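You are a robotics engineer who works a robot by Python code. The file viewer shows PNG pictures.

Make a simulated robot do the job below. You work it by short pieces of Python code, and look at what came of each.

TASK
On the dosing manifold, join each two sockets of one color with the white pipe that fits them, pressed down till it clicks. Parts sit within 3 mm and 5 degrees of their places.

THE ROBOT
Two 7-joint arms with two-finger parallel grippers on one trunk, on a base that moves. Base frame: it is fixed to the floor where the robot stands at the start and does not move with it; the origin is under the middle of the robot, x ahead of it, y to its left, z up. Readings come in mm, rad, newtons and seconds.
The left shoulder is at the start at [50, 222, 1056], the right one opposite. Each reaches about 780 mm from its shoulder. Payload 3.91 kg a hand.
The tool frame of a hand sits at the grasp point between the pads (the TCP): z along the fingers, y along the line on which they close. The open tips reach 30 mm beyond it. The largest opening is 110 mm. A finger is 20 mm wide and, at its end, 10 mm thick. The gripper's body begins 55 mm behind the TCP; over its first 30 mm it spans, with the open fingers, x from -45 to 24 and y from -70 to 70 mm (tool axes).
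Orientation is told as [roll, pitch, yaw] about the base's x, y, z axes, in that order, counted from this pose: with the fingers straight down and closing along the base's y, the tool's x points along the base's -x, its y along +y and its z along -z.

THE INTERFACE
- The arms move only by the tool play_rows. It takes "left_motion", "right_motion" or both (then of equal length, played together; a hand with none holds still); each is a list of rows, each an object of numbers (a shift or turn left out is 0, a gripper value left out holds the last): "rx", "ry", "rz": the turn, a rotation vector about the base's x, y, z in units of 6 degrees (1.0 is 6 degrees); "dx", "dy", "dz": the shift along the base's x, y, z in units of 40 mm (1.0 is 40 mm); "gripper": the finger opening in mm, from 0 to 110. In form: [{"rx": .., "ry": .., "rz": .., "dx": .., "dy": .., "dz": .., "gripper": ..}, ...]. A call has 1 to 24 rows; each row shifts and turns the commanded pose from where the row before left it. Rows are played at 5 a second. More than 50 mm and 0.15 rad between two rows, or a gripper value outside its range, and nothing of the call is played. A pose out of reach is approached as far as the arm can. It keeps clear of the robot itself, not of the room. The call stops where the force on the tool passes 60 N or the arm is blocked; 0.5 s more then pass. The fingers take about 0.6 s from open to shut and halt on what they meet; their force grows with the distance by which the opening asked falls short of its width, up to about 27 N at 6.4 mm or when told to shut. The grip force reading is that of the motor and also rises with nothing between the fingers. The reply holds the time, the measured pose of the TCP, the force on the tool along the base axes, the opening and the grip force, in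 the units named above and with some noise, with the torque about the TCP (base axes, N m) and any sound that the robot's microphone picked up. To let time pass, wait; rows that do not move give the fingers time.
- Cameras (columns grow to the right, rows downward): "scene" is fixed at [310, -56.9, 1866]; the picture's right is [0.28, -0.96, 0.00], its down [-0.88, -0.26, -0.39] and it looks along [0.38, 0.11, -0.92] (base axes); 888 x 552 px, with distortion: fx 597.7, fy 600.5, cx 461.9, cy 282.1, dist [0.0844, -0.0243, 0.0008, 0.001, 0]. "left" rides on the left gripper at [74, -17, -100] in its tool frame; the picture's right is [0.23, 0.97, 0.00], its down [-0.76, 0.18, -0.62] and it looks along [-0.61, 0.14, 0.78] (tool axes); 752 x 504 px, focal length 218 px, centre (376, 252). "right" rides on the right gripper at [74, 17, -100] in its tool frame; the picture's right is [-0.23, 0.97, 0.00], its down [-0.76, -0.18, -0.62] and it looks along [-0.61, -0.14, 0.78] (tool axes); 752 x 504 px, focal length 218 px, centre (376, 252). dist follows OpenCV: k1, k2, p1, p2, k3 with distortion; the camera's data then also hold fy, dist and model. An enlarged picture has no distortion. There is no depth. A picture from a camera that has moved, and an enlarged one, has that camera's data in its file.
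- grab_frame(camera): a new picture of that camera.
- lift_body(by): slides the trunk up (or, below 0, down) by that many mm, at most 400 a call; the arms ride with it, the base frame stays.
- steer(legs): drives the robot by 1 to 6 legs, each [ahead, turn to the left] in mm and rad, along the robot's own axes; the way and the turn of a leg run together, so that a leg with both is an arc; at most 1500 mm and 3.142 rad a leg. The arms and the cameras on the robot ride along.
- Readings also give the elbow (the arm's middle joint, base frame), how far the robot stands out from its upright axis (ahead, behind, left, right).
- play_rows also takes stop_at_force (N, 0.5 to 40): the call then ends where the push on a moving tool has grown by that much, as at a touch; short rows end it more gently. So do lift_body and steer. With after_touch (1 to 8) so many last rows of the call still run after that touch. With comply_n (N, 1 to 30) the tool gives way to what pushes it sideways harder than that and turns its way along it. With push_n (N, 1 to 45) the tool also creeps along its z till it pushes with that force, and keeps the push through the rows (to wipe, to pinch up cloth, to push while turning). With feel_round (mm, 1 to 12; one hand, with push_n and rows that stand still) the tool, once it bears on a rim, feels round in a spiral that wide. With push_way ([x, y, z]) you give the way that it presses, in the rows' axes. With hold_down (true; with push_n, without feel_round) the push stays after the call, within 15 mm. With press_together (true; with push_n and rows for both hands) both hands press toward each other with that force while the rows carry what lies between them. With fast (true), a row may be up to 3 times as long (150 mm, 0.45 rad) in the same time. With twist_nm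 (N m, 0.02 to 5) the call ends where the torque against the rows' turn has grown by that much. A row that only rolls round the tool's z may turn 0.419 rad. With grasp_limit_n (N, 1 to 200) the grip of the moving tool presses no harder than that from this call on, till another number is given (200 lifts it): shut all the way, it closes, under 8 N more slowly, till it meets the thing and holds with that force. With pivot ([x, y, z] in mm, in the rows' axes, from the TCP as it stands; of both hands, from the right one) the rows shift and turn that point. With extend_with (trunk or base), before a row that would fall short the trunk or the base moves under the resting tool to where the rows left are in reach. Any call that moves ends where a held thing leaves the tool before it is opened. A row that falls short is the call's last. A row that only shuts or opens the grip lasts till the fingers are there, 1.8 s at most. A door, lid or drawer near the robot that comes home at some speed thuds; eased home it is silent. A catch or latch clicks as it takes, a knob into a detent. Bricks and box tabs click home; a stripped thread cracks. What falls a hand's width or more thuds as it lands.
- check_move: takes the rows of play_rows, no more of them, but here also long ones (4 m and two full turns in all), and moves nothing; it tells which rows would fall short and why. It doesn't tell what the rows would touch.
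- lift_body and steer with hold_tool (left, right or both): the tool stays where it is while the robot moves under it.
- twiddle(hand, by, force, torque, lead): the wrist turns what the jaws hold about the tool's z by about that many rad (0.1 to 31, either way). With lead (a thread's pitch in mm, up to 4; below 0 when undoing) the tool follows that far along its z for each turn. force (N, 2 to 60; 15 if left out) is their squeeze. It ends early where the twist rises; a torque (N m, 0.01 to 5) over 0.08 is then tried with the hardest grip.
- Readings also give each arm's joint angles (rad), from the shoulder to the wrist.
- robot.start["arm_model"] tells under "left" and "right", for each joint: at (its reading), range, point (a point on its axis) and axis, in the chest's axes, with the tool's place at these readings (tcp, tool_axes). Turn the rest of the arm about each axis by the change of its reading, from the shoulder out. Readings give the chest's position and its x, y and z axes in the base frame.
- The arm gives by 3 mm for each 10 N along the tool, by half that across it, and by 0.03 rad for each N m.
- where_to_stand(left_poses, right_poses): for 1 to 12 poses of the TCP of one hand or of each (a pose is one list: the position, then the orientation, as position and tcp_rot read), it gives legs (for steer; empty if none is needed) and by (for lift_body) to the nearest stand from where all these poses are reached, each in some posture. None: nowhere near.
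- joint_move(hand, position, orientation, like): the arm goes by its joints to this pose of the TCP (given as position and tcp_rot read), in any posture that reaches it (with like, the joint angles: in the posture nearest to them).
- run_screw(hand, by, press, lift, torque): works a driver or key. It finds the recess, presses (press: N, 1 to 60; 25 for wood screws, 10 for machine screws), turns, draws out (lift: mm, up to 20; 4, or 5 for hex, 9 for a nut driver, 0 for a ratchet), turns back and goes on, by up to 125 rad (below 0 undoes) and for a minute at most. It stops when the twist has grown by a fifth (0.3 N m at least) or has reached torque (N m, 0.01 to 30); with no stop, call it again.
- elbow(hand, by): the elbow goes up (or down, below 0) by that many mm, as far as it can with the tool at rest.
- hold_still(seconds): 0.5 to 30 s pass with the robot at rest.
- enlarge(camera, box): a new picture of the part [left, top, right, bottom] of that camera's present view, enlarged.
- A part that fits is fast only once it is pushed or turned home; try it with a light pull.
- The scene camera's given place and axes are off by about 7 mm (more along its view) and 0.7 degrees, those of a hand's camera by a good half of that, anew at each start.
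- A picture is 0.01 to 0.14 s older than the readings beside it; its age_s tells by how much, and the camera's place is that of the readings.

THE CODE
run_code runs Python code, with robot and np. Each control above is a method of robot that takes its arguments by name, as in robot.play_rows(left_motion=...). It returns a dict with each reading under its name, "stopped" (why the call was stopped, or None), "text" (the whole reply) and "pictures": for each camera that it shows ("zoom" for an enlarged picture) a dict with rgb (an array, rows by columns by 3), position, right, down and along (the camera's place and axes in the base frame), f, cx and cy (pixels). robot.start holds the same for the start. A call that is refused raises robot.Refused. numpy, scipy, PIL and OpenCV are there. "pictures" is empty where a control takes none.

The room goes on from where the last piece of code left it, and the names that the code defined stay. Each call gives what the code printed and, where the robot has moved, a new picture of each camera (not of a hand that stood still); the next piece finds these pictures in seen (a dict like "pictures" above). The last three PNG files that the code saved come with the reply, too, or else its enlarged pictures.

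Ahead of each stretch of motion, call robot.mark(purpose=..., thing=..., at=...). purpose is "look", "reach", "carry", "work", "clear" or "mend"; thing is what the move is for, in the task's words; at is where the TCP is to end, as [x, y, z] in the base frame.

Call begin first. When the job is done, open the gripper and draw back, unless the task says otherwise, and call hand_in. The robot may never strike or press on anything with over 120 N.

Request:
begin()

```text
The code runs in /workdir/runs/start0.
time_s: 0.0
left_position: [342.3, 216.8, 1096.1]
left_tcp_rot: [-0.001, 0.0, -0.001]
left_contact_force: [-0.4, 0.8, 0.1]
left_torque: [-0.02, -0.01, -0.04]
left_width: 110.0
left_grasp_force: 0.1
left_joint angles: [-0.305, 2.389, 0.799, 1.911, 2.407, -1.58, 0.806]
left_elbow: [130.0, 414.4, 1269.1]
right_position: [380.0, -136.7, 1102.5]
right_tcp_rot: [0.001, 0.0, 0.002]
right_contact_force: [-0.6, -0.8, 0.8]
right_torque: [0.02, 0.01, 0.02]
right_width: 110.1
right_grasp_force: 0.2
right_joint angles: [1.977, 0.606, -1.285, 1.71, -1.127, 2.011, -1.887]
right_elbow: [282.1, -375.6, 1162.6]
trunk travel left (down, up): [-298.0, 184.0]
robot x, y, heading: [2.2, 2.3, -0.001]
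stands out: [425.0, 293.0, 489.0, 444.0]
chest position: [0.5, 1.0, 1057.2]
chest axes: [[1.0, 0.0, 0.0], [0.0, 1.0, 0.0], [0.0, 0.0, 1.0]]
at 0 s; pictures: scene, right, left
```

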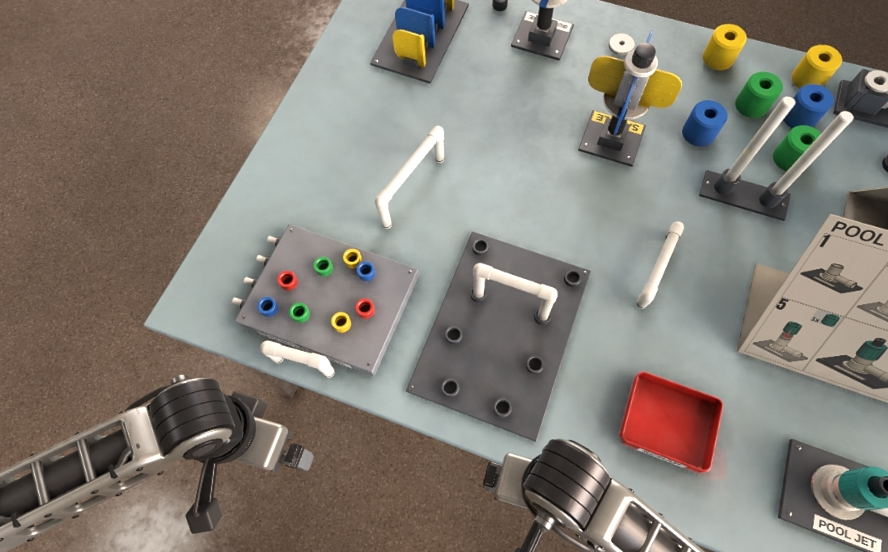

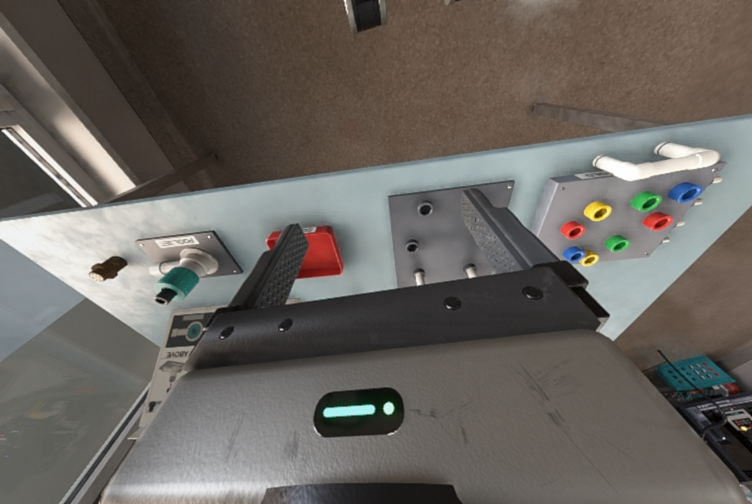

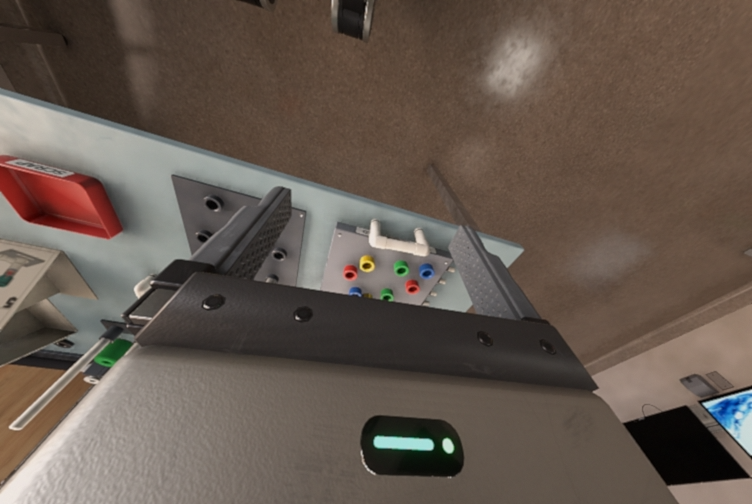

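```python
from PIL import Image
import cv2, json
print({k:v for k,v in robot.start.items() if k not in('pictures',)})
for c,p in robot.start['pictures'].items():
    print(c,{k:v for k,v in p.items() if k!='rgb'})
z1=robot.enlarge(camera='scene',box=[220,210,440,390])
z2=robot.enlarge(camera='scene',box=[400,210,700,450])
z3=robot.enlarge(camera='scene',box=[340,110,500,240])
print(z1['text'])
print({k:(v if k!='rgb' else v.shape) for k,v in z1['pictures']['zoom'].items()})
```

```text
{'stopped': None, 'text': 'time_s: 0.0\nleft_position: [342.3, 216.8, 1096.1]\nleft_tcp_rot: [-0.001, 0.0, -0.001]\nleft_contact_force: [-0.4, 0.8, 0.1]\nleft_torque: [-0.02, -0.01, -0.04]\nleft_width: 110.0\nleft_grasp_force: 0.1\nleft_joint angles: [-0.305, 2.389, 0.799, 1.911, 2.407, -1.58, 0.806]\nleft_elbow: [130.0, 414.4, 1269.1]\nright_position: [380.0, -136.7, 1102.5]\nright_tcp_rot: [0.001, 0.0, 0.002]\nright_contact_force: [-0.6, -0.8, 0.8]\nright_torque: [0.02, 0.01, 0.02]\nright_width: 110.1\nright_grasp_force: 0.2\nright_joint angles: [1.977, 0.606, -1.285, 1.71, -1.127, 2.011, -1.887]\nright_elbow: [282.1, -375.6, 1162.6]\ntrunk travel left (down, up): [-298.0, 184.0]\nrobot x, y, heading: [2.2, 2.3, -0.001]\nstands out: [425.0, 293.0, 489.0, 444.0]\nchest position: [0.5, 1.0, 1057.2]\nchest axes: [[1.0, 0.0, 0.0], [0.0, 1.0, 0.0], [0.0, 0.0, 1.0]]', 'time_s': 0.0, 'left_position': [342.3, 216.8, 1096.1], 'left_tcp_rot': [-0.001, 0.0, -0.001], 'left_contact_force': [-0.4, 0.8, 0.1], 'left_torque': [-0.02, -0.01, -0.04], 'left_width': 110.0, 'left_grasp_force': 0.1, 'left_joint angles': [-0.305, 2.389, 0.799, 1.911, 2.407, -1.58, 0.806], 'left_elbow': [130.0, 414.4, 1269.1], 'right_position': [380.0, -136.7, 1102.5], 'right_tcp_rot': [0.001, 0.0, 0.002], 'right_contact_force':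 [-0.6, -0.8, 0.8], 'right_torque': [0.02, 0.01, 0.02], 'right_width': 110.1, 'right_grasp_force': 0.2, 'right_joint angles': [1.977, 0.606, -1.285, 1.71, -1.127, 2.011, -1.887], 'right_elbow': [282.1, -375.6, 1162.6], 'trunk travel left (down, up)': [-298.0, 184.0], 'robot x, y, heading': [2.2, 2.3, -0.001], 'stands out': [425.0, 293.0, 489.0, 444.0], 'chest position': [0.5, 1.0, 1057.2], 'chest axes': [[1.0, 0.0, 0.0], [0.0, 1.0, 0.0], [0.0, 0.0, 1.0]], 'arm_model': {'left': {'at': [-0.30561, 2.38936, 0.79936, 1.91183, 2.40681, -1.5797, 0.80721], 'range': [[-1.15192, 2.96706], [-0.40143, 2.56563], [-2.56563, 2.56563], [0.03491, 2.51327], [-2.86234, 2.86234], [-2.00713, 2.00713], [-3.00197, 3.00197]], 'point': [[50.0, 157.8, 0.0], [50.0, 222.2, 0.0], [69.6, 283.2, 62.2], [131.6, 415.1, 212.4], [205.0, 358.0, 228.1], [340.5, 216.6, 230.0], [340.5, 216.6, 175.0]], 'axis': [[0.0, -1.0, 0.0], [0.9536, 0.0, -0.3009], [-0.2197, -0.6833, -0.6963], [0.5403, 0.5091, -0.67], [-0.692, 0.7218, -0.0095], [-0.7219, -0.692, -0.0004], [-0.0007, 0.0001, 1.0]], 'slides': [False, False, False, False, False, False, False], 'tcp': [340.6, 216.6, 40.0], 'tool_axes': [[-1.0, -0.0007, -0.0007], [-0.0007, 1.0, -0.0001], [0.0007, -0.0001, -1.0]]}, 'right': {'at': [1.97676, 0.60598, -1.28421, 1.7106, -1.12748, 2.00992, -1.88583], 'range': [[-1.15192, 2.96706], [-0.40143, 2.56563], [-2.56563, 2.56563], [0.03491, 2.51327], [-2.86234, 2.86234], [-2.00713, 2.00713], [-3.00197, 3.00197]], 'point': [[50.0, -157.8, 0.0], [50.0, -222.2, 0.0], [117.4, -273.1, 29.0], [282.5, -376.0, 106.1], [324.5, -305.8, 153.1], [379.6, -137.3, 236.4], [379.6, -137.3, 181.4]], 'axis': [[0.0, -1.0, 0.0], [0.395, 0.0, -0.9187], [0.7552, -0.5695, 0.3247], [-0.5267, -0.2323, 0.8177], [0.2812, 0.8601, 0.4255], [-0.9506, 0.3106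, 0.0004], [-0.0003, 0.0005, -1.0]], 'slides': [False, False, False, False, False, False, False], 'tcp': [379.5, -137.2, 46.4], 'tool_axes': [[-1.0, 0.0007, 0.0003], [0.0007, 1.0, 0.0005], [-0.0003, 0.0005, -1.0]]}}}
scene {'position': array([ 310. ,  -56.9, 1866. ]), 'right': array([ 0.2833, -0.959 ,  0.    ]), 'down': array([-0.8814, -0.2604, -0.3942]), 'along': array([ 0.3781,  0.1117, -0.919 ]), 'f': 597.7, 'cx': 461.9, 'cy': 282.1, 'fy': 600.5, 'dist': array([ 0.0844, -0.0243,  0.0008,  0.001 ,  0.    ]), 'model': 'radial', 'age_s': 0.051}
right {'position': array([ 306.4, -120.1, 1202.9]), 'right': array([0.2281, 0.9736, 0.0014]), 'down': array([ 0.7622, -0.1795,  0.6221]), 'along': array([ 0.6059, -0.1408, -0.783 ]), 'f': 217.8, 'cx': 376.0, 'cy': 252.0, 'age_s': 0.039}
left {'position': array([ 266.8,  198.3, 1196.6]), 'right': array([-2.273e-01,  9.738e-01,  5.000e-04]), 'down': array([0.761 , 0.1773, 0.6241]), 'along': array([ 0.6076,  0.1421, -0.7814]), 'f': 217.8, 'cx': 376.0, 'cy': 252.0, 'age_s': 0.045}
3.07 times; it has an f, cx and cy of its own
{'position': array([ 310. ,  -56.9, 1866. ]), 'right': array([ 0.2833, -0.959 ,  0.    ]), 'down': array([-0.8814, -0.2604, -0.3942]), 'along': array([ 0.3781,  0.1117, -0.919 ]), 'f': 1837.0, 'cx': 844.9, 'cy': 220.4, 'age_s': 0.051, 'rgb': (549, 888, 3)}
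at 0 s; pictures: 002_zoom.png, 003_zoom.png, 004_zoom.png
```

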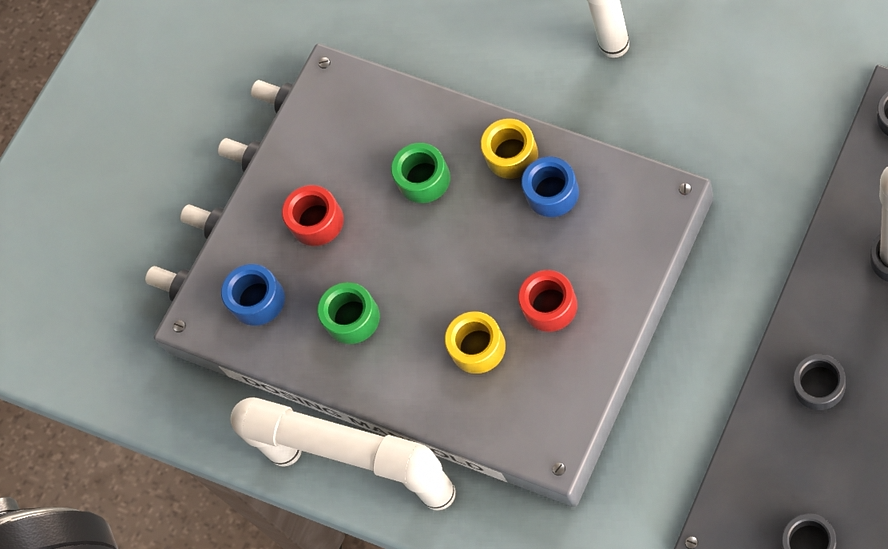

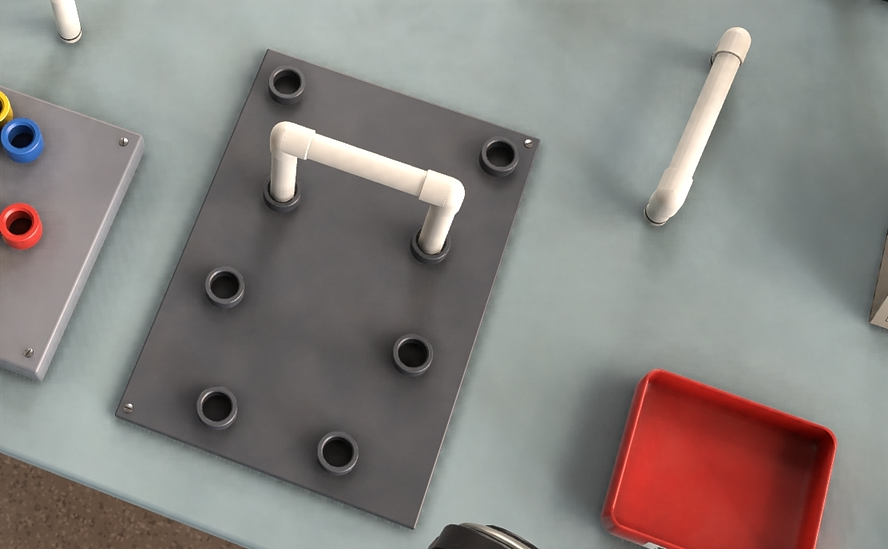

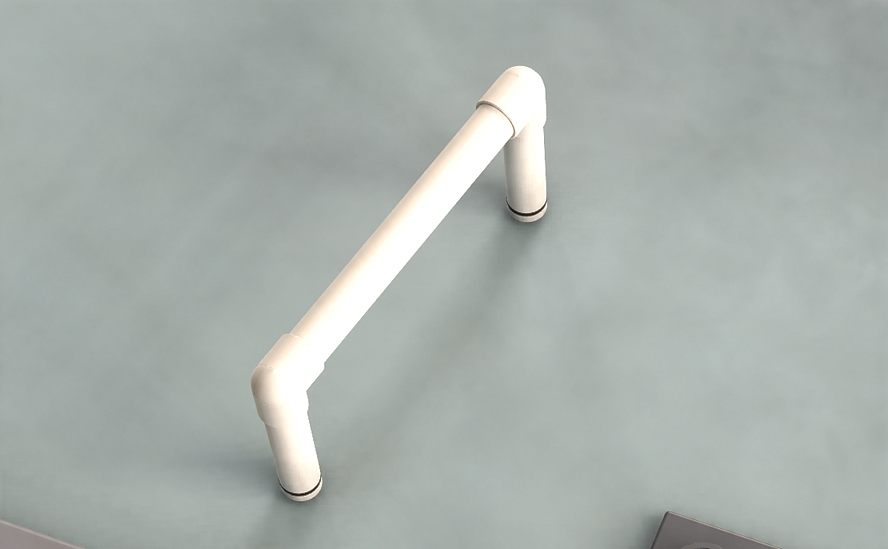

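```python
def save(p,name):
    Image.fromarray(p['rgb']).save(name)
def zoom(cam,box):
    return robot.enlarge(camera=cam,box=box)['pictures']['zoom']
def ray(p,u,v):
    if 'dist' in p:
        K=np.array([[p['f'],0,p['cx']],[0,p.get('fy',p['f']),p['cy']],[0,0,1]])
        x,y=cv2.undistortPoints(np.array([[[u,v]]],float),K,np.array(p['dist']))[0,0]
    else:
        x,y=(u-p['cx'])/p['f'],(v-p['cy'])/p.get('fy',p['f'])
    d=x*np.array(p['right'])+y*np.array(p['down'])+np.array(p['along'])
    return np.array(p['position'],float),d/np.linalg.norm(d)
def proj(p,X):
    d=np.array(X,float)-np.array(p['position'])
    x,y,z=d@np.array(p['right']),d@np.array(p['down']),d@np.array(p['along'])
    x=x/z;y=y/z
    if 'dist' in p:
        k1,k2,p1,p2,k3=p['dist'];r2=x*x+y*y;s=1+k1*r2+k2*r2**2+k3*r2**3
        x,y=x*s+2*p1*x*y+p2*(r2+2*x*x),y*s+p1*(r2+2*y*y)+2*p2*x*y
    return np.stack([p['f']*x+p['cx'],p.get('fy',p['f'])*y+p['cy']],-1)
def atz(p,u,v,z):
    o,d=ray(p,u,v);return o+d*(z-o[2])/d[2]
def tri(*rs):
    A=np.zeros((3,3));b=np.zeros(3)
    for o,d in rs:
        M=np.eye(3)-np.outer(d,d);A+=M;b+=M@o
    X=np.linalg.solve(A,b)
    return X,[round(float(np.linalg.norm(np.cross(X-o,d))),1) for o,d in rs]
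np.set_printoptions(precision=2,suppress=True,linewidth=150)
S1=z1['pictures']['zoom'];S2=z2['pictures']['zoom'];S3=z3['pictures']['zoom']
L1=zoom('left',[315,205,465,310])
R1=zoom('right',[530,130,740,275])
R2=zoom('right',[370,170,540,290])
```

```text
at 0 s; pictures: 005_zoom.png, 006_zoom.png, 007_zoom.png
```

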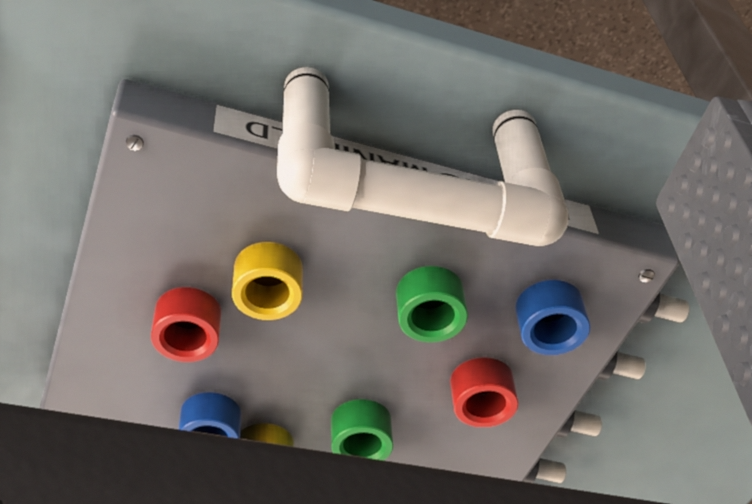

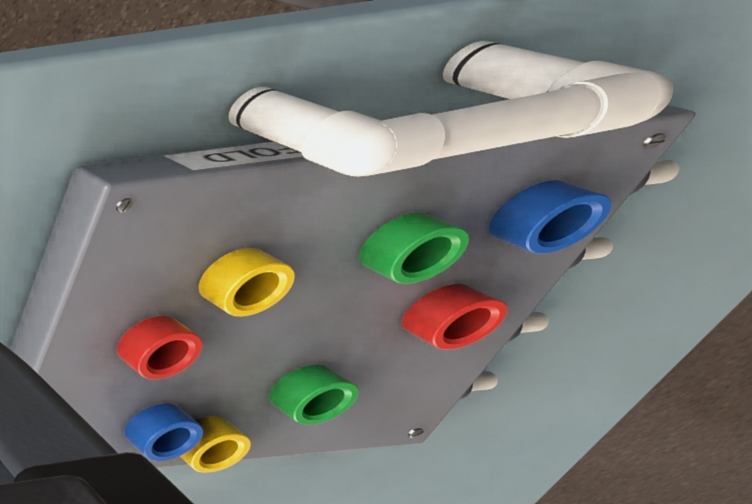

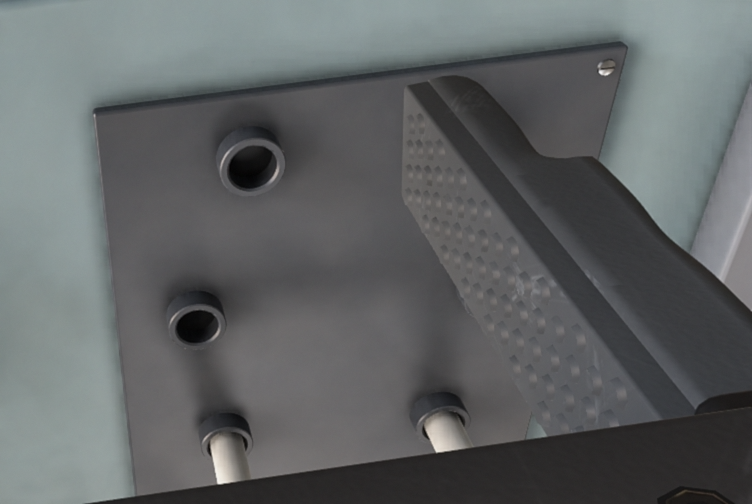

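```python
obs={
'b1':[(S1,250,289),(L1,556,327),(R1,570,222)],
'r1':[(S1,310,209),(L1,486,404),(R1,470,322)],
'g1':[(S1,346,308),(L1,433,316),(R1,428,256)],
'g2':[(S1,419,167),(L1,362,445),(R1,326,402)],
'y1':[(S1,473,337),(L1,267,293),(R1,257,289)],
'y2':[(S1,508,142),(R1,219,451)],
'b2':[(S1,549,180),(R1,171,439)],
'r2':[(S1,547,295),(L1,184,337),(R1,167,355)],
's_nl':[(S1,179,326),(L1,646,275),(R1,654,139)],
's_nr':[(S1,558,468),(L1,135,143),(R1,124,205)],
's_fl':[(S1,323,63),(R1,415,433)],
'k1':[(S2,338,452),(R2,251,166)],
'k2':[(S2,413,353),(R2,197,324)],
'ks':[(S2,128,408),(R2,606,67)],
}
P={}
for k,o in obs.items():
    X,e=tri(*[ray(*a) for a in o]);P[k]=X;print(k,X,e)
for c in 'brgy':
    d=P[c+'2']-P[c+'1'];print(c,np.linalg.norm(d[:2]),np.degrees(np.arctan2(d[1],d[0])))
SA=zoom('scene',[240,320,360,400])
SC=zoom('scene',[450,245,580,335])
SD=zoom('scene',[590,210,730,320])
```

```text
b1 [593.54 401.1  825.66] [2.0, 3.1, 3.6]
r1 [653.19 386.04 825.67] [2.9, 2.3, 2.6]
g1 [598.85 339.48 826.19] [2.9, 2.6, 3.4]
g2 [698.46 330.77 826.86] [3.7, 2.4, 2.6]
y1 [602.04 258.3  826.04] [3.4, 3.1, 1.9]
y2 [732.83 286.39 822.83] [3.0, 3.0]
b2 [715.63 253.07 821.7 ] [2.8, 2.8]
r2 [639.66 224.37 826.11] [4.0, 3.1, 1.7]
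s_nl [564.86 441.02 807.  ] [2.8, 2.3, 3.8]
s_nr [542.94 185.47 808.72] [3.8, 3.8, 1.4]
s_fl [759.9  425.64 808.32] [5.1, 5.1]
k1 [543.31 -65.91 781.3 ] [1.0, 1.0]
k2 [ 637.49 -104.46  781.67] [2.0, 2.0]
ks [530.52 103.67 779.14] [0.8, 0.8]
b 191.88813122703036 -50.483473720882365
r 162.24151026867168 -94.78325020433886
g 99.98239452894978 -4.998599883829172
y 133.776341274385 12.12130363276853
at 0 s; pictures: 008_zoom.png, 009_zoom.png, 010_zoom.png
```

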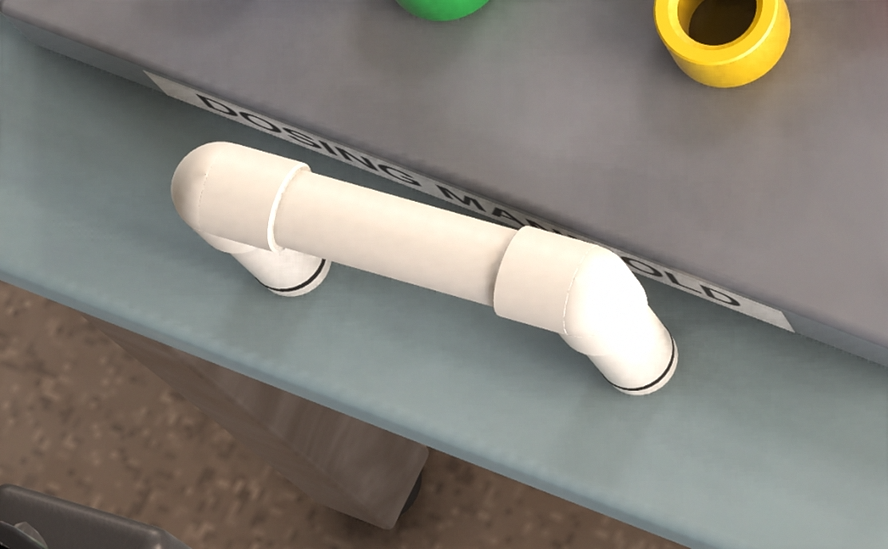

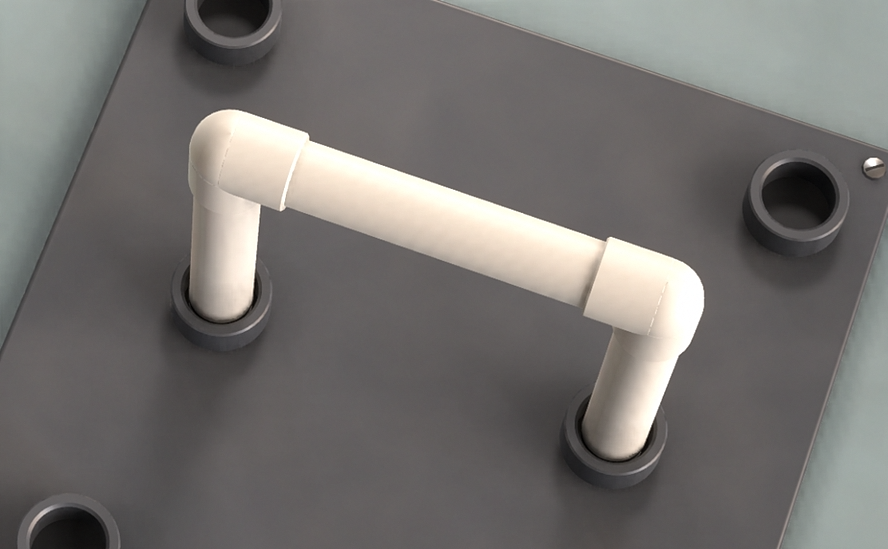

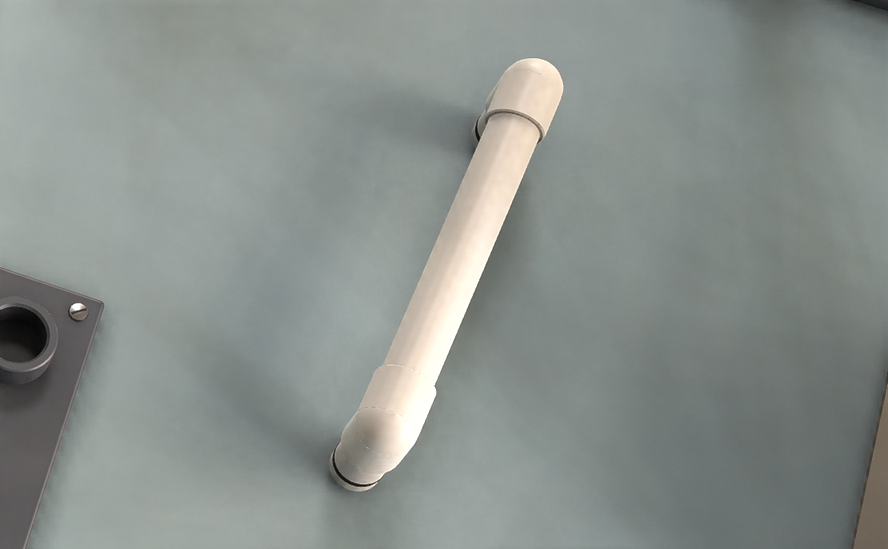

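```python
from scipy.optimize import least_squares
from scipy.spatial.transform import Rotation as Rot
for p in (S1,S2,S3,SA,SC,SD): p['cam']='scene'
L1['cam']='left';R1['cam']='right';R2['cam']='right'
def corr(p,e):
    # e: 6 errors in camera frame
    R=np.stack([p['right'],p['down'],p['along']],1)
    R2_=R@Rot.from_rotvec(e[3:]).as_matrix()
    q=dict(p);q['position']=np.array(p['position'])+R@e[:3]
    q['right'],q['down'],q['along']=R2_.T
    return q
obs['ea1']=[(SA,216,188),(L1,537,214),(R1,637,97)]
obs['ea2']=[(SA,603,293),(L1,305,175),(R1,362,147)]
keys=list(obs)
cams=['scene','left','right']
sig={'scene':np.array([5,5,8,.008,.008,.008]),'left':np.array([2.5,2.5,3,.005,.005,.005]),'right':np.array([2.5,2.5,3,.005,.005,.005])}
def res(x):
    E={c:x[6*i:6*i+6] for i,c in enumerate(cams)}
    X=x[18:].reshape(-1,3);r=[]
    for c in cams: r+=list(E[c]/sig[c])
    for k,Xk in zip(keys,X):
        for p,u,v in obs[k]:
            r+=list((proj(corr(p,E[p['cam']]),Xk)-[u,v])/(3 if k[0]=='e' else 1.0))
    zs=X[:8,2];r+=list((zs-zs.mean())/0.1)
    zs=X[8:11,2];r+=list((zs-zs.mean())/0.1)
    zs=X[11:13,2];r+=list((zs-zs.mean())/0.1)
    return np.array(r)
x0=np.r_[np.zeros(18),np.concatenate([tri(*[ray(*a) for a in obs[k]])[0] for k in keys])]
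s=least_squares(res,x0,x_scale='jac')
E={c:s.x[6*i:6*i+6] for i,c in enumerate(cams)}
cov=np.linalg.inv(s.jac.T@s.jac);sd=np.sqrt(np.diag(cov))
for c in cams: print(c,E[c][:3],np.degrees(E[c][3:]))
P=dict(zip(keys,s.x[18:].reshape(-1,3)))
for i,k in enumerate(keys): print(k,P[k],sd[18+3*i:21+3*i])
print(s.cost)
for c in 'brgy':
    d=P[c+'2']-P[c+'1'];print(c,np.linalg.norm(d[:2]),np.degrees(np.arctan2(d[1],d[0])))
C=lambda p:corr(p,E[p['cam']])
print(tri(ray(C(SA),296,262),ray(C(L1),514,130),ray(C(R1),470,64)))
print(tri(ray(C(SA),643,361),ray(C(L1),306,87),ray(C(R1),252,108)))
```

```text
scene [ 0.31  2.68 -3.27] [-0.18  0.22  0.57]
left [-0.3   0.94  3.21] [0.01 0.08 0.15]
right [-0.24 -0.42 -2.56] [-0.16  0.06 -0.54]
b1 [588.91 397.24 829.16] [3.83 4.28 4.36]
r1 [648.1  382.14 829.15] [4.28 4.21 4.36]
g1 [594.62 336.35 829.15] [3.8  3.78 4.36]
g2 [693.75 327.95 829.17] [4.61 3.83 4.36]
y1 [597.63 255.78 829.15] [3.74 3.18 4.36]
y2 [724.65 279.89 829.14] [4.84 3.52 4.36]
b2 [706.94 246.33 829.14] [4.66 3.27 4.36]
r2 [634.99 222.09 829.14] [4.01 3.01 4.36]
s_nl [561.   436.76 810.33] [3.72 4.64 4.53]
s_nr [539.77 184.05 810.34] [3.31 2.71 4.53]
s_fl [754.27 420.64 810.33] [5.3  4.68 4.53]
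k1 [532.5  -69.22 799.81] [3.47 2.35 5.19]
k2 [ 624.21 -106.71  799.81] [4.29 2.58 5.19]
ks [523.35  98.22 788.86] [3.34 2.56 5.11]
ea1 [508.91 353.76 853.93] [3.25 3.9  4.32]
ea2 [511.06 251.89 850.13] [3.16 3.13 4.37]
24.86534205224564
b 191.59030203727957 -51.970452934271954
r 160.57937127964576 -94.68086227689291
g 99.48637446124502 -4.843108601310548
y 129.28945025698465 10.744832394633482
(array([510.81, 353.74, 784.78]), [1.0, 0.7, 1.1])
(array([510.64, 253.97, 784.28]), [0.8, 0.7, 1.1])
at 0 s; pictures: none, as the robot has not moved
```

```python
zt=784.5
def vert(p,foot,elb,z0):
    F=atz(C(p),*foot,z0)
    X,e=tri((F,np.array([0,0,1.])),ray(C(p),*elb))
    return F,X,e
for n,p,f,e,z0 in [('B',S3,[(301,482),(527,204)],[(279,386),(520,92)],zt),('D',SD,[(355,465),(497,130)],[(375,437),(531,89)],zt),('C',SC,[(221,289),(615,430)],[(231,151),(661,299)],799.8),('A',SA,[(296,262),(643,361)],[(216,188),(603,293)],zt)]:
    a=vert(p,f[0],e[0],z0);b=vert(p,f[1],e[1],z0)
    d=b[0]-a[0]
    print(n,a,b,np.linalg.norm(d),np.degrees(np.arctan2(d[1],d[0])),sep='\n  ')
for uv in [(287,82),(499,155),(225,285),(413,353),(217,406),(338,452)]: print(atz(C(S2),*uv,799.8))
print(SA['f'],SC['f'],SD['f'],S3['f'])
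```

```text
B
  (array([830.93, 251.37, 784.5 ]), array([831.07, 251.15, 873.88]), [0.3, 0.3])
  (array([1012.76,  192.6 ,  784.5 ]), array([1012.74,  192.67,  875.61]), [0.1, 0.1])
  191.08804608543247
  -17.910926995241205
D
  (array([ 801.56, -276.25,  784.5 ]), array([ 801.64, -276.07,  813.19]), [0.2, 0.2])
  (array([ 961.13, -308.07,  784.5 ]), array([ 960.8 , -308.92,  821.48]), [0.9, 0.9])
  162.71160028863798
  -11.276311043656856
C
  (array([731.56,  29.58, 799.8 ]), array([731.58,  29.47, 905.48]), [0.1, 0.1])
  (array([719.43, -99.91, 799.8 ]), array([719.45, -99.68, 907.88]), [0.2, 0.2])
  130.05277411516406
  -95.35241946082179
A
  (array([509.94, 353.4 , 784.5 ]), array([509.57, 353.57, 854.94]), [0.4, 0.4])
  (array([509.89, 253.44, 784.5 ]), array([511.04, 252.67, 845.69]), [1.4, 1.4])
  99.95641287703413
  -90.02966824968475
[828.89  51.78 799.8 ]
[ 811.42 -137.89  799.8 ]
[638.21  52.16 799.8 ]
[ 624.6  -107.12  799.8 ]
[541.28  30.59 799.8 ]
[532.29 -69.28 799.8 ]
4135.7 3669.1 3013.6 2556.8
at 0 s; pictures: none, as the robot has not moved
```

```python
S0=dict(robot.start['pictures']['scene']);S0['cam']='scene'
L0=dict(robot.start['pictures']['left']);L0['cam']='left'
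R0=dict(robot.start['pictures']['right']);R0['cam']='right'
for uv in [(146,325),(330,394),(480,450),(640,510),(341,0)]: print(atz(C(S0),*uv,zt))
print('wheelL',atz(C(L0),352,40,60),'wheelR',atz(C(R0),370,30,60),'leg',atz(C(L0),430,165,0),atz(C(R0),533,107,0),atz(C(R0),217,155,0))
rad=np.radians
pD=[881,-292,840,0,0,rad(-11)];pRed=[641.5,302,870,0,0,rad(85)]
pB=[922,222,893,0,0,rad(-18)];pA=[510,303,868,0,0,rad(-90)];pC=[725,-35,925,0,0,rad(85)]
pG=[644,332,895,0,0,rad(-5)];pBl=[648,322,920,0,0,rad(-52)];pY=[661,268,946,0,0,rad(11)]
for kw in [dict(right_poses=[pD]),dict(right_poses=[pD,pRed]),dict(left_poses=[pB]),dict(right_poses=[pD,pRed,pC,pY],left_poses=[pB,pBl,pA,pG]),dict(right_poses=[pD,pRed,pC,pY],left_poses=[pA,pG]),dict(left_poses=[pD])]:
    r=robot.where_to_stand(**kw);print(list(kw),r['text'] if r else r)
for i in range(3):
    r=robot.grab_frame(camera='left');print(r['text'],r['pictures']['left']['position'],r['pictures']['left']['along']*100)
```

```text
[504.42 614.36 784.5 ]
[473.14 238.22 784.5 ]
[452.64 -49.26 784.5 ]
[ 435.11 -330.14  784.5 ]
[1376.66  548.63  784.5 ]
wheelL [180.28  89.16  60.  ] wheelR [ 163.03 -115.     60.  ] leg [555.89 564.15   0.  ] [564.98 558.91   0.  ] [  427.26 -1005.38     0.  ]
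['right_poses'] legs: [[0.0, -0.244], [309.2, 0.0], [0.0, 0.768]]
by: -200.0
['right_poses'] legs: [[0.0, -0.321], [237.2, 0.0], [0.0, 1.368]]
by: 0.0
['left_poses'] legs: [[0.0, 0.588], [270.4, 0.0], [0.0, -1.635]]
by: 0.0
['right_poses', 'left_poses'] legs: None
by: None
['right_poses', 'left_poses'] legs: [[0.0, 0.464], [335.4, 0.0], [0.0, 0.059]]
by: -200.0
['left_poses'] legs: [[0.0, -0.785], [318.2, 0.0], [0.0, -0.262]]
by: 0.0
taken [ 266.8  198.3 1196.6] [ 60.76  14.21 -78.14]
taken [ 266.8  198.3 1196.6] [ 60.76  14.21 -78.14]
taken [ 266.8  198.3 1196.6] [ 60.76  14.21 -78.14]
at 0 s; pictures: scene
```

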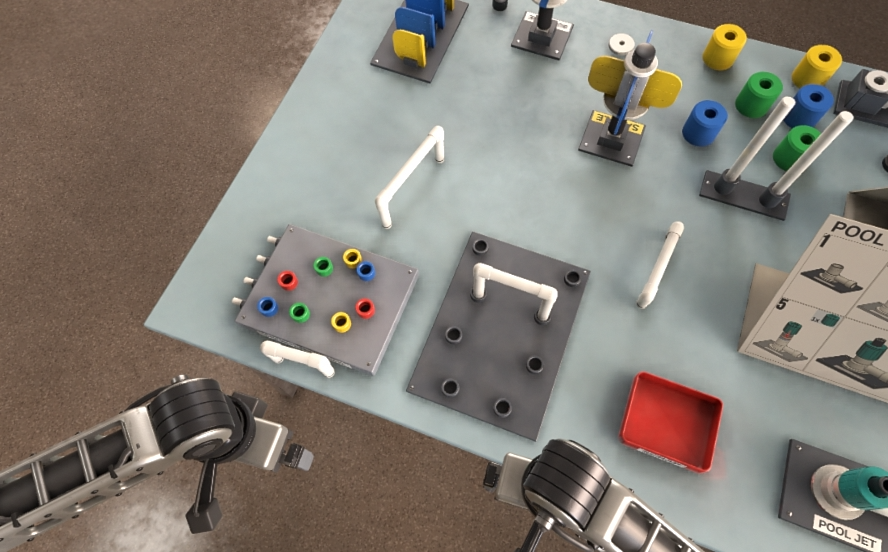

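```python
def torel(p,yaw,st):
    c,s=np.cos(st[2]),np.sin(st[2]);d=np.array(p,float)-[st[0],st[1],st[3]]
    return np.array([c*d[0]+s*d[1],-s*d[0]+c*d[1],d[2]]),yaw-np.degrees(st[2])
def longrows(p0,y0,wps):
    rows=[];p0=np.array(p0,float)
    for p,y in wps:
        d=(np.array(p,float)-p0)/40
        rows.append(dict(dx=d[0],dy=d[1],dz=d[2],rz=(y-y0)/6));p0=np.array(p,float);y0=y
    return rows
seq=[([881,-292,930],-11),([881,-292,840],-11),([881,-292,1010],-11),([760,20,1010],37),([641,302,960],85),([641,302,868],85),([641,302,930],85),
([510,303,930],90),([510,303,868],90),([510,303,970],90),([644,332,970],-5),([644,332,895],-5),([644,332,970],-5),([922,222,960],-18),([922,222,893],-18),([922,222,1020],-18),([648,322,1020],-52),([648,322,920],-52),([648,322,990],-52),([725,-35,990],-95),([725,-35,925],-95),([725,-35,1070],-95),([661,268,1070],11),([661,268,946],11)]
for st in [(265,110,rad(45),0),(265,110,rad(45),100),(275,100,rad(40),60)]:
    w=[torel(p,y,st) for p,y in seq]
    r=robot.check_move(right_motion=longrows([380,-137,1102.5],0,w));print(st,r['text'])
for p in [[1000,100,900],[1060,100,900],[1100,100,900],[1150,100,900],[1050,-300,900],[1050,-600,900]]:
    print(p,robot.where_to_stand(right_poses=[p+[0,0,0]])['text'])
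```

```text
Traceback (most recent call last):
  File "code7", line 15, in <module>
    r=robot.check_move(right_motion=longrows([380,-137,1102.5],0,w));print(st,r['text'])
Refused: row 23 goes too far
at 0 s; pictures: scene
```

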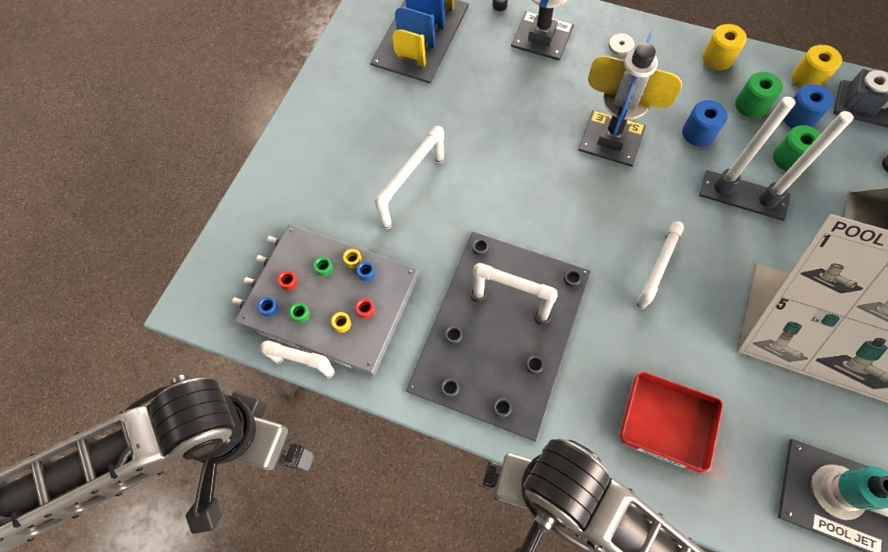

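```python
for st in [(265,110,rad(45),0),(265,110,rad(45),100),(275,100,rad(40),60)]:
  for part in (seq[:13],seq[12:]):
    w=[torel(p,y,st) for p,y in part]
    r=robot.check_move(right_motion=longrows([380,-137,1102.5],0,w));print(st,r['text'])
for p in [[1000,100,900],[1060,100,900],[1100,100,900],[1150,100,900],[1050,-300,900],[1050,-600,900]]:
    print(p,robot.where_to_stand(right_poses=[p+[0,0,0]])['text'])
```

```text
(265, 110, np.float64(0.7853981633974483), 0) right hand would fall short: row 1, 2, 3, 4 (row 1: joint 1, 6 at its end (1 is at the shoulder); short by 388.0 mm and 0.576 rad; another posture of the arm reaches the last pose; with extend_with the robot looks for a place from which the rows are in reach)
(265, 110, np.float64(0.7853981633974483), 0) every row is in reach
(265, 110, np.float64(0.7853981633974483), 100) every row is in reach
(265, 110, np.float64(0.7853981633974483), 100) every row is in reach
(275, 100, np.float64(0.6981317007977318), 60) every row is in reach
(275, 100, np.float64(0.6981317007977318), 60) every row is in reach
[1000, 100, 900] legs: [[0.0, 0.695], [1171.5, 0.0], [0.0, -0.695]]
by: -200.0
[1060, 100, 900] legs: [[0.0, 0.656], [1230.1, 0.0], [0.0, -0.656]]
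by: -200.0
[1100, 100, 900] legs: [[0.0, 0.656], [1230.1, 0.0], [0.0, -0.656]]
by: -200.0
[1150, 100, 900] legs: [[0.0, 0.62], [1290.3, 0.0], [0.0, -0.62]]
by: -200.0
[1050, -300, 900] legs: None
by: None
[1050, -600, 900] legs: None
by: None
at 0 s; pictures: scene
```

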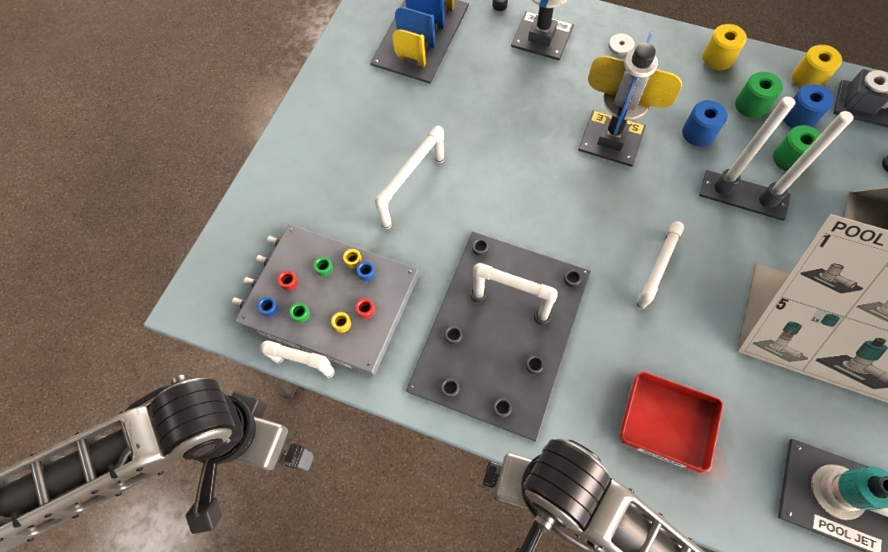

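```python
for st in [(275,100,rad(40),0),(280,88,rad(35),0),(280,88,rad(35),60),(270,98,rad(40),80),(265,96,rad(40),100)]:
  for part in (seq[:13],seq[12:],seq[:21]):
    w=[torel(p,y,st) for p,y in part]
    r=robot.check_move(right_motion=longrows([380,-137,1102.5],0,w));print(np.array(st),r['text'])
Z=zoom('scene',[600,60,888,400])
Z=zoom('right',[250,0,560,120])
Z=zoom('left',[180,0,440,120])
```

```text
[275.  100.    0.7   0. ] right hand would fall short: row 1, 2, 3, 4 (row 1: joint 1, 6 at its end (1 is at the shoulder); short by 319.0 mm and 0.489 rad; another posture of the arm reaches the last pose; with extend_with the robot looks for a place from which the rows are in reach)
[275.  100.    0.7   0. ] every row is in reach
[275.  100.    0.7   0. ] right hand would fall short: row 1, 2, 3, 4 (row 1: joint 1, 6 at its end (1 is at the shoulder); short by 319.0 mm and 0.489 rad; another posture of the arm reaches the last pose; with extend_with the robot looks for a place from which the rows are in reach)
[280.    88.     0.61   0.  ] right hand would fall short: row 5, 6, 7, 8, 9, 10, 11, 12, 13 (row 5: joint 1, 2 at its end (1 is at the shoulder); short by 76.0 mm and 0.209 rad; another posture of the arm reaches the last pose; with extend_with the robot looks for a place from which the rows are in reach)
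[280.    88.     0.61   0.  ] every row is in reach
[280.    88.     0.61   0.  ] right hand would fall short: row 5, 6, 7, 8, 9, 10, 11, 12, 13, 14, 15, 16, 17, 18, 19, 20 (row 5: joint 1, 2 at its end (1 is at the shoulder); short by 76.0 mm and 0.209 rad; another posture of the arm reaches the last pose; with extend_with the robot looks for a place from which the rows are in reach)
[280.    88.     0.61  60.  ] every row is in reach
[280.    88.     0.61  60.  ] every row is in reach
[280.    88.     0.61  60.  ] every row is in reach
[270.   98.    0.7  80. ] every row is in reach
[270.   98.    0.7  80. ] every row is in reach
[270.   98.    0.7  80. ] every row is in reach
[265.   96.    0.7 100. ] every row is in reach
[265.   96.    0.7 100. ] every row is in reach
[265.   96.    0.7 100. ] every row is in reach
at 0 s; pictures: scene, 051_zoom.png, 052_zoom.png, 053_zoom.png
```

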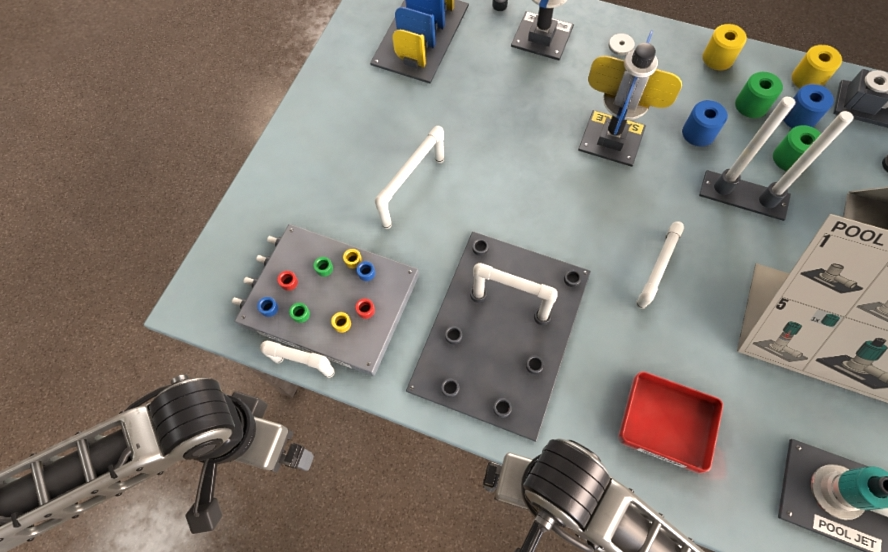

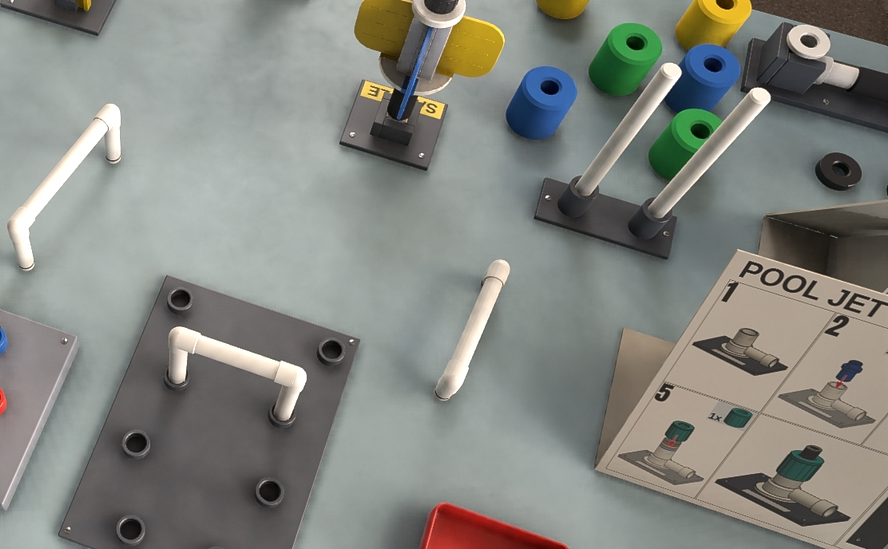

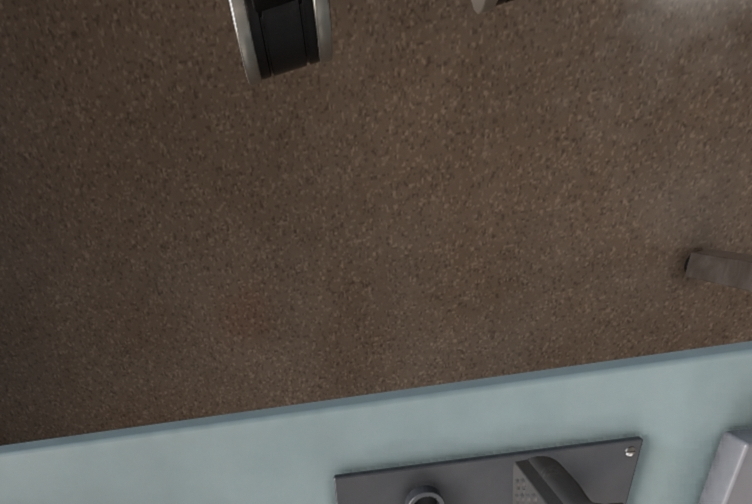

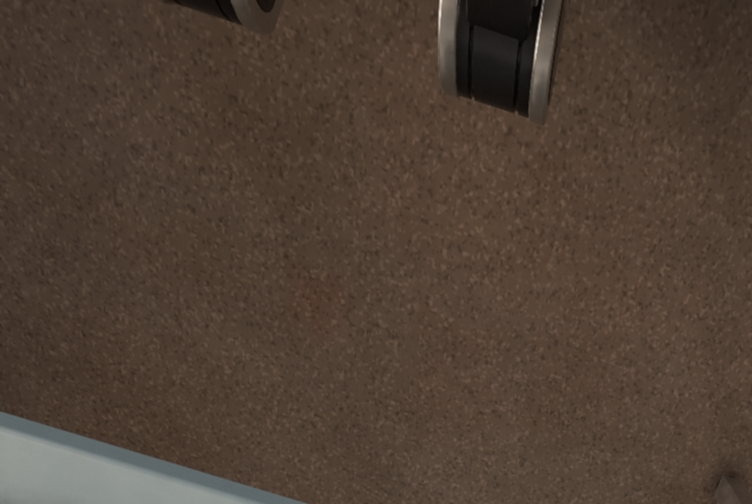

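```python
def Zm(cam,box):
    p=zoom(cam,box);p['cam']=cam;return p
SM1=Zm('scene',[245,245,385,337])
SR=Zm('scene',[400,310,560,445])
RF0=Zm('right',[200,160,620,400])
robot.mark(purpose='reach',thing='white pipe for the red sockets',at=[649,237,1182])
r=robot.lift_body(by=80);print(r['stopped'],r['right_position'])
r=robot.steer(legs=[[293,0.698]]);print(r['text'])
```

```text
None [380.3, -137.8, 1182.5]
time_s: 3.9
left_position: [397.6, 484.9, 1177.6]
left_tcp_rot: [0.001, -0.001, 0.703]
left_contact_force: [-0.3, -0.1, 1.1]
left_torque: [0.02, 0.01, 0.02]
left_width: 110.0
left_grasp_force: 0.0
left_joint angles: [-0.305, 2.389, 0.801, 1.911, 2.409, -1.58, 0.808]
left_elbow: [110.2, 504.7, 1350.5]
right_position: [654.4, 240.3, 1182.6]
right_tcp_rot: [0.003, -0.001, 0.699]
right_contact_force: [-0.4, -1.4, -0.2]
right_torque: [0.03, -0.03, 0.05]
right_width: 110.1
right_grasp_force: 0.0
right_joint angles: [1.974, 0.604, -1.281, 1.709, -1.129, 2.012, -1.885]
right_elbow: [734.3, -3.2, 1244.0]
trunk travel left (down, up): [-379.0, 104.0]
robot x, y, heading: [276.5, 104.8, 0.698]
stands out: [424.0, 293.0, 488.0, 443.0]
chest position: [276.0, 100.8, 1136.2]
chest axes: [[0.7647, 0.6444, 0.0007], [-0.6444, 0.7647, 0.0002], [-0.0004, -0.0006, 1.0]]
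at 4 s; pictures: scene, right, left, 055_zoom.png, 056_zoom.png, 057_zoom.png
```

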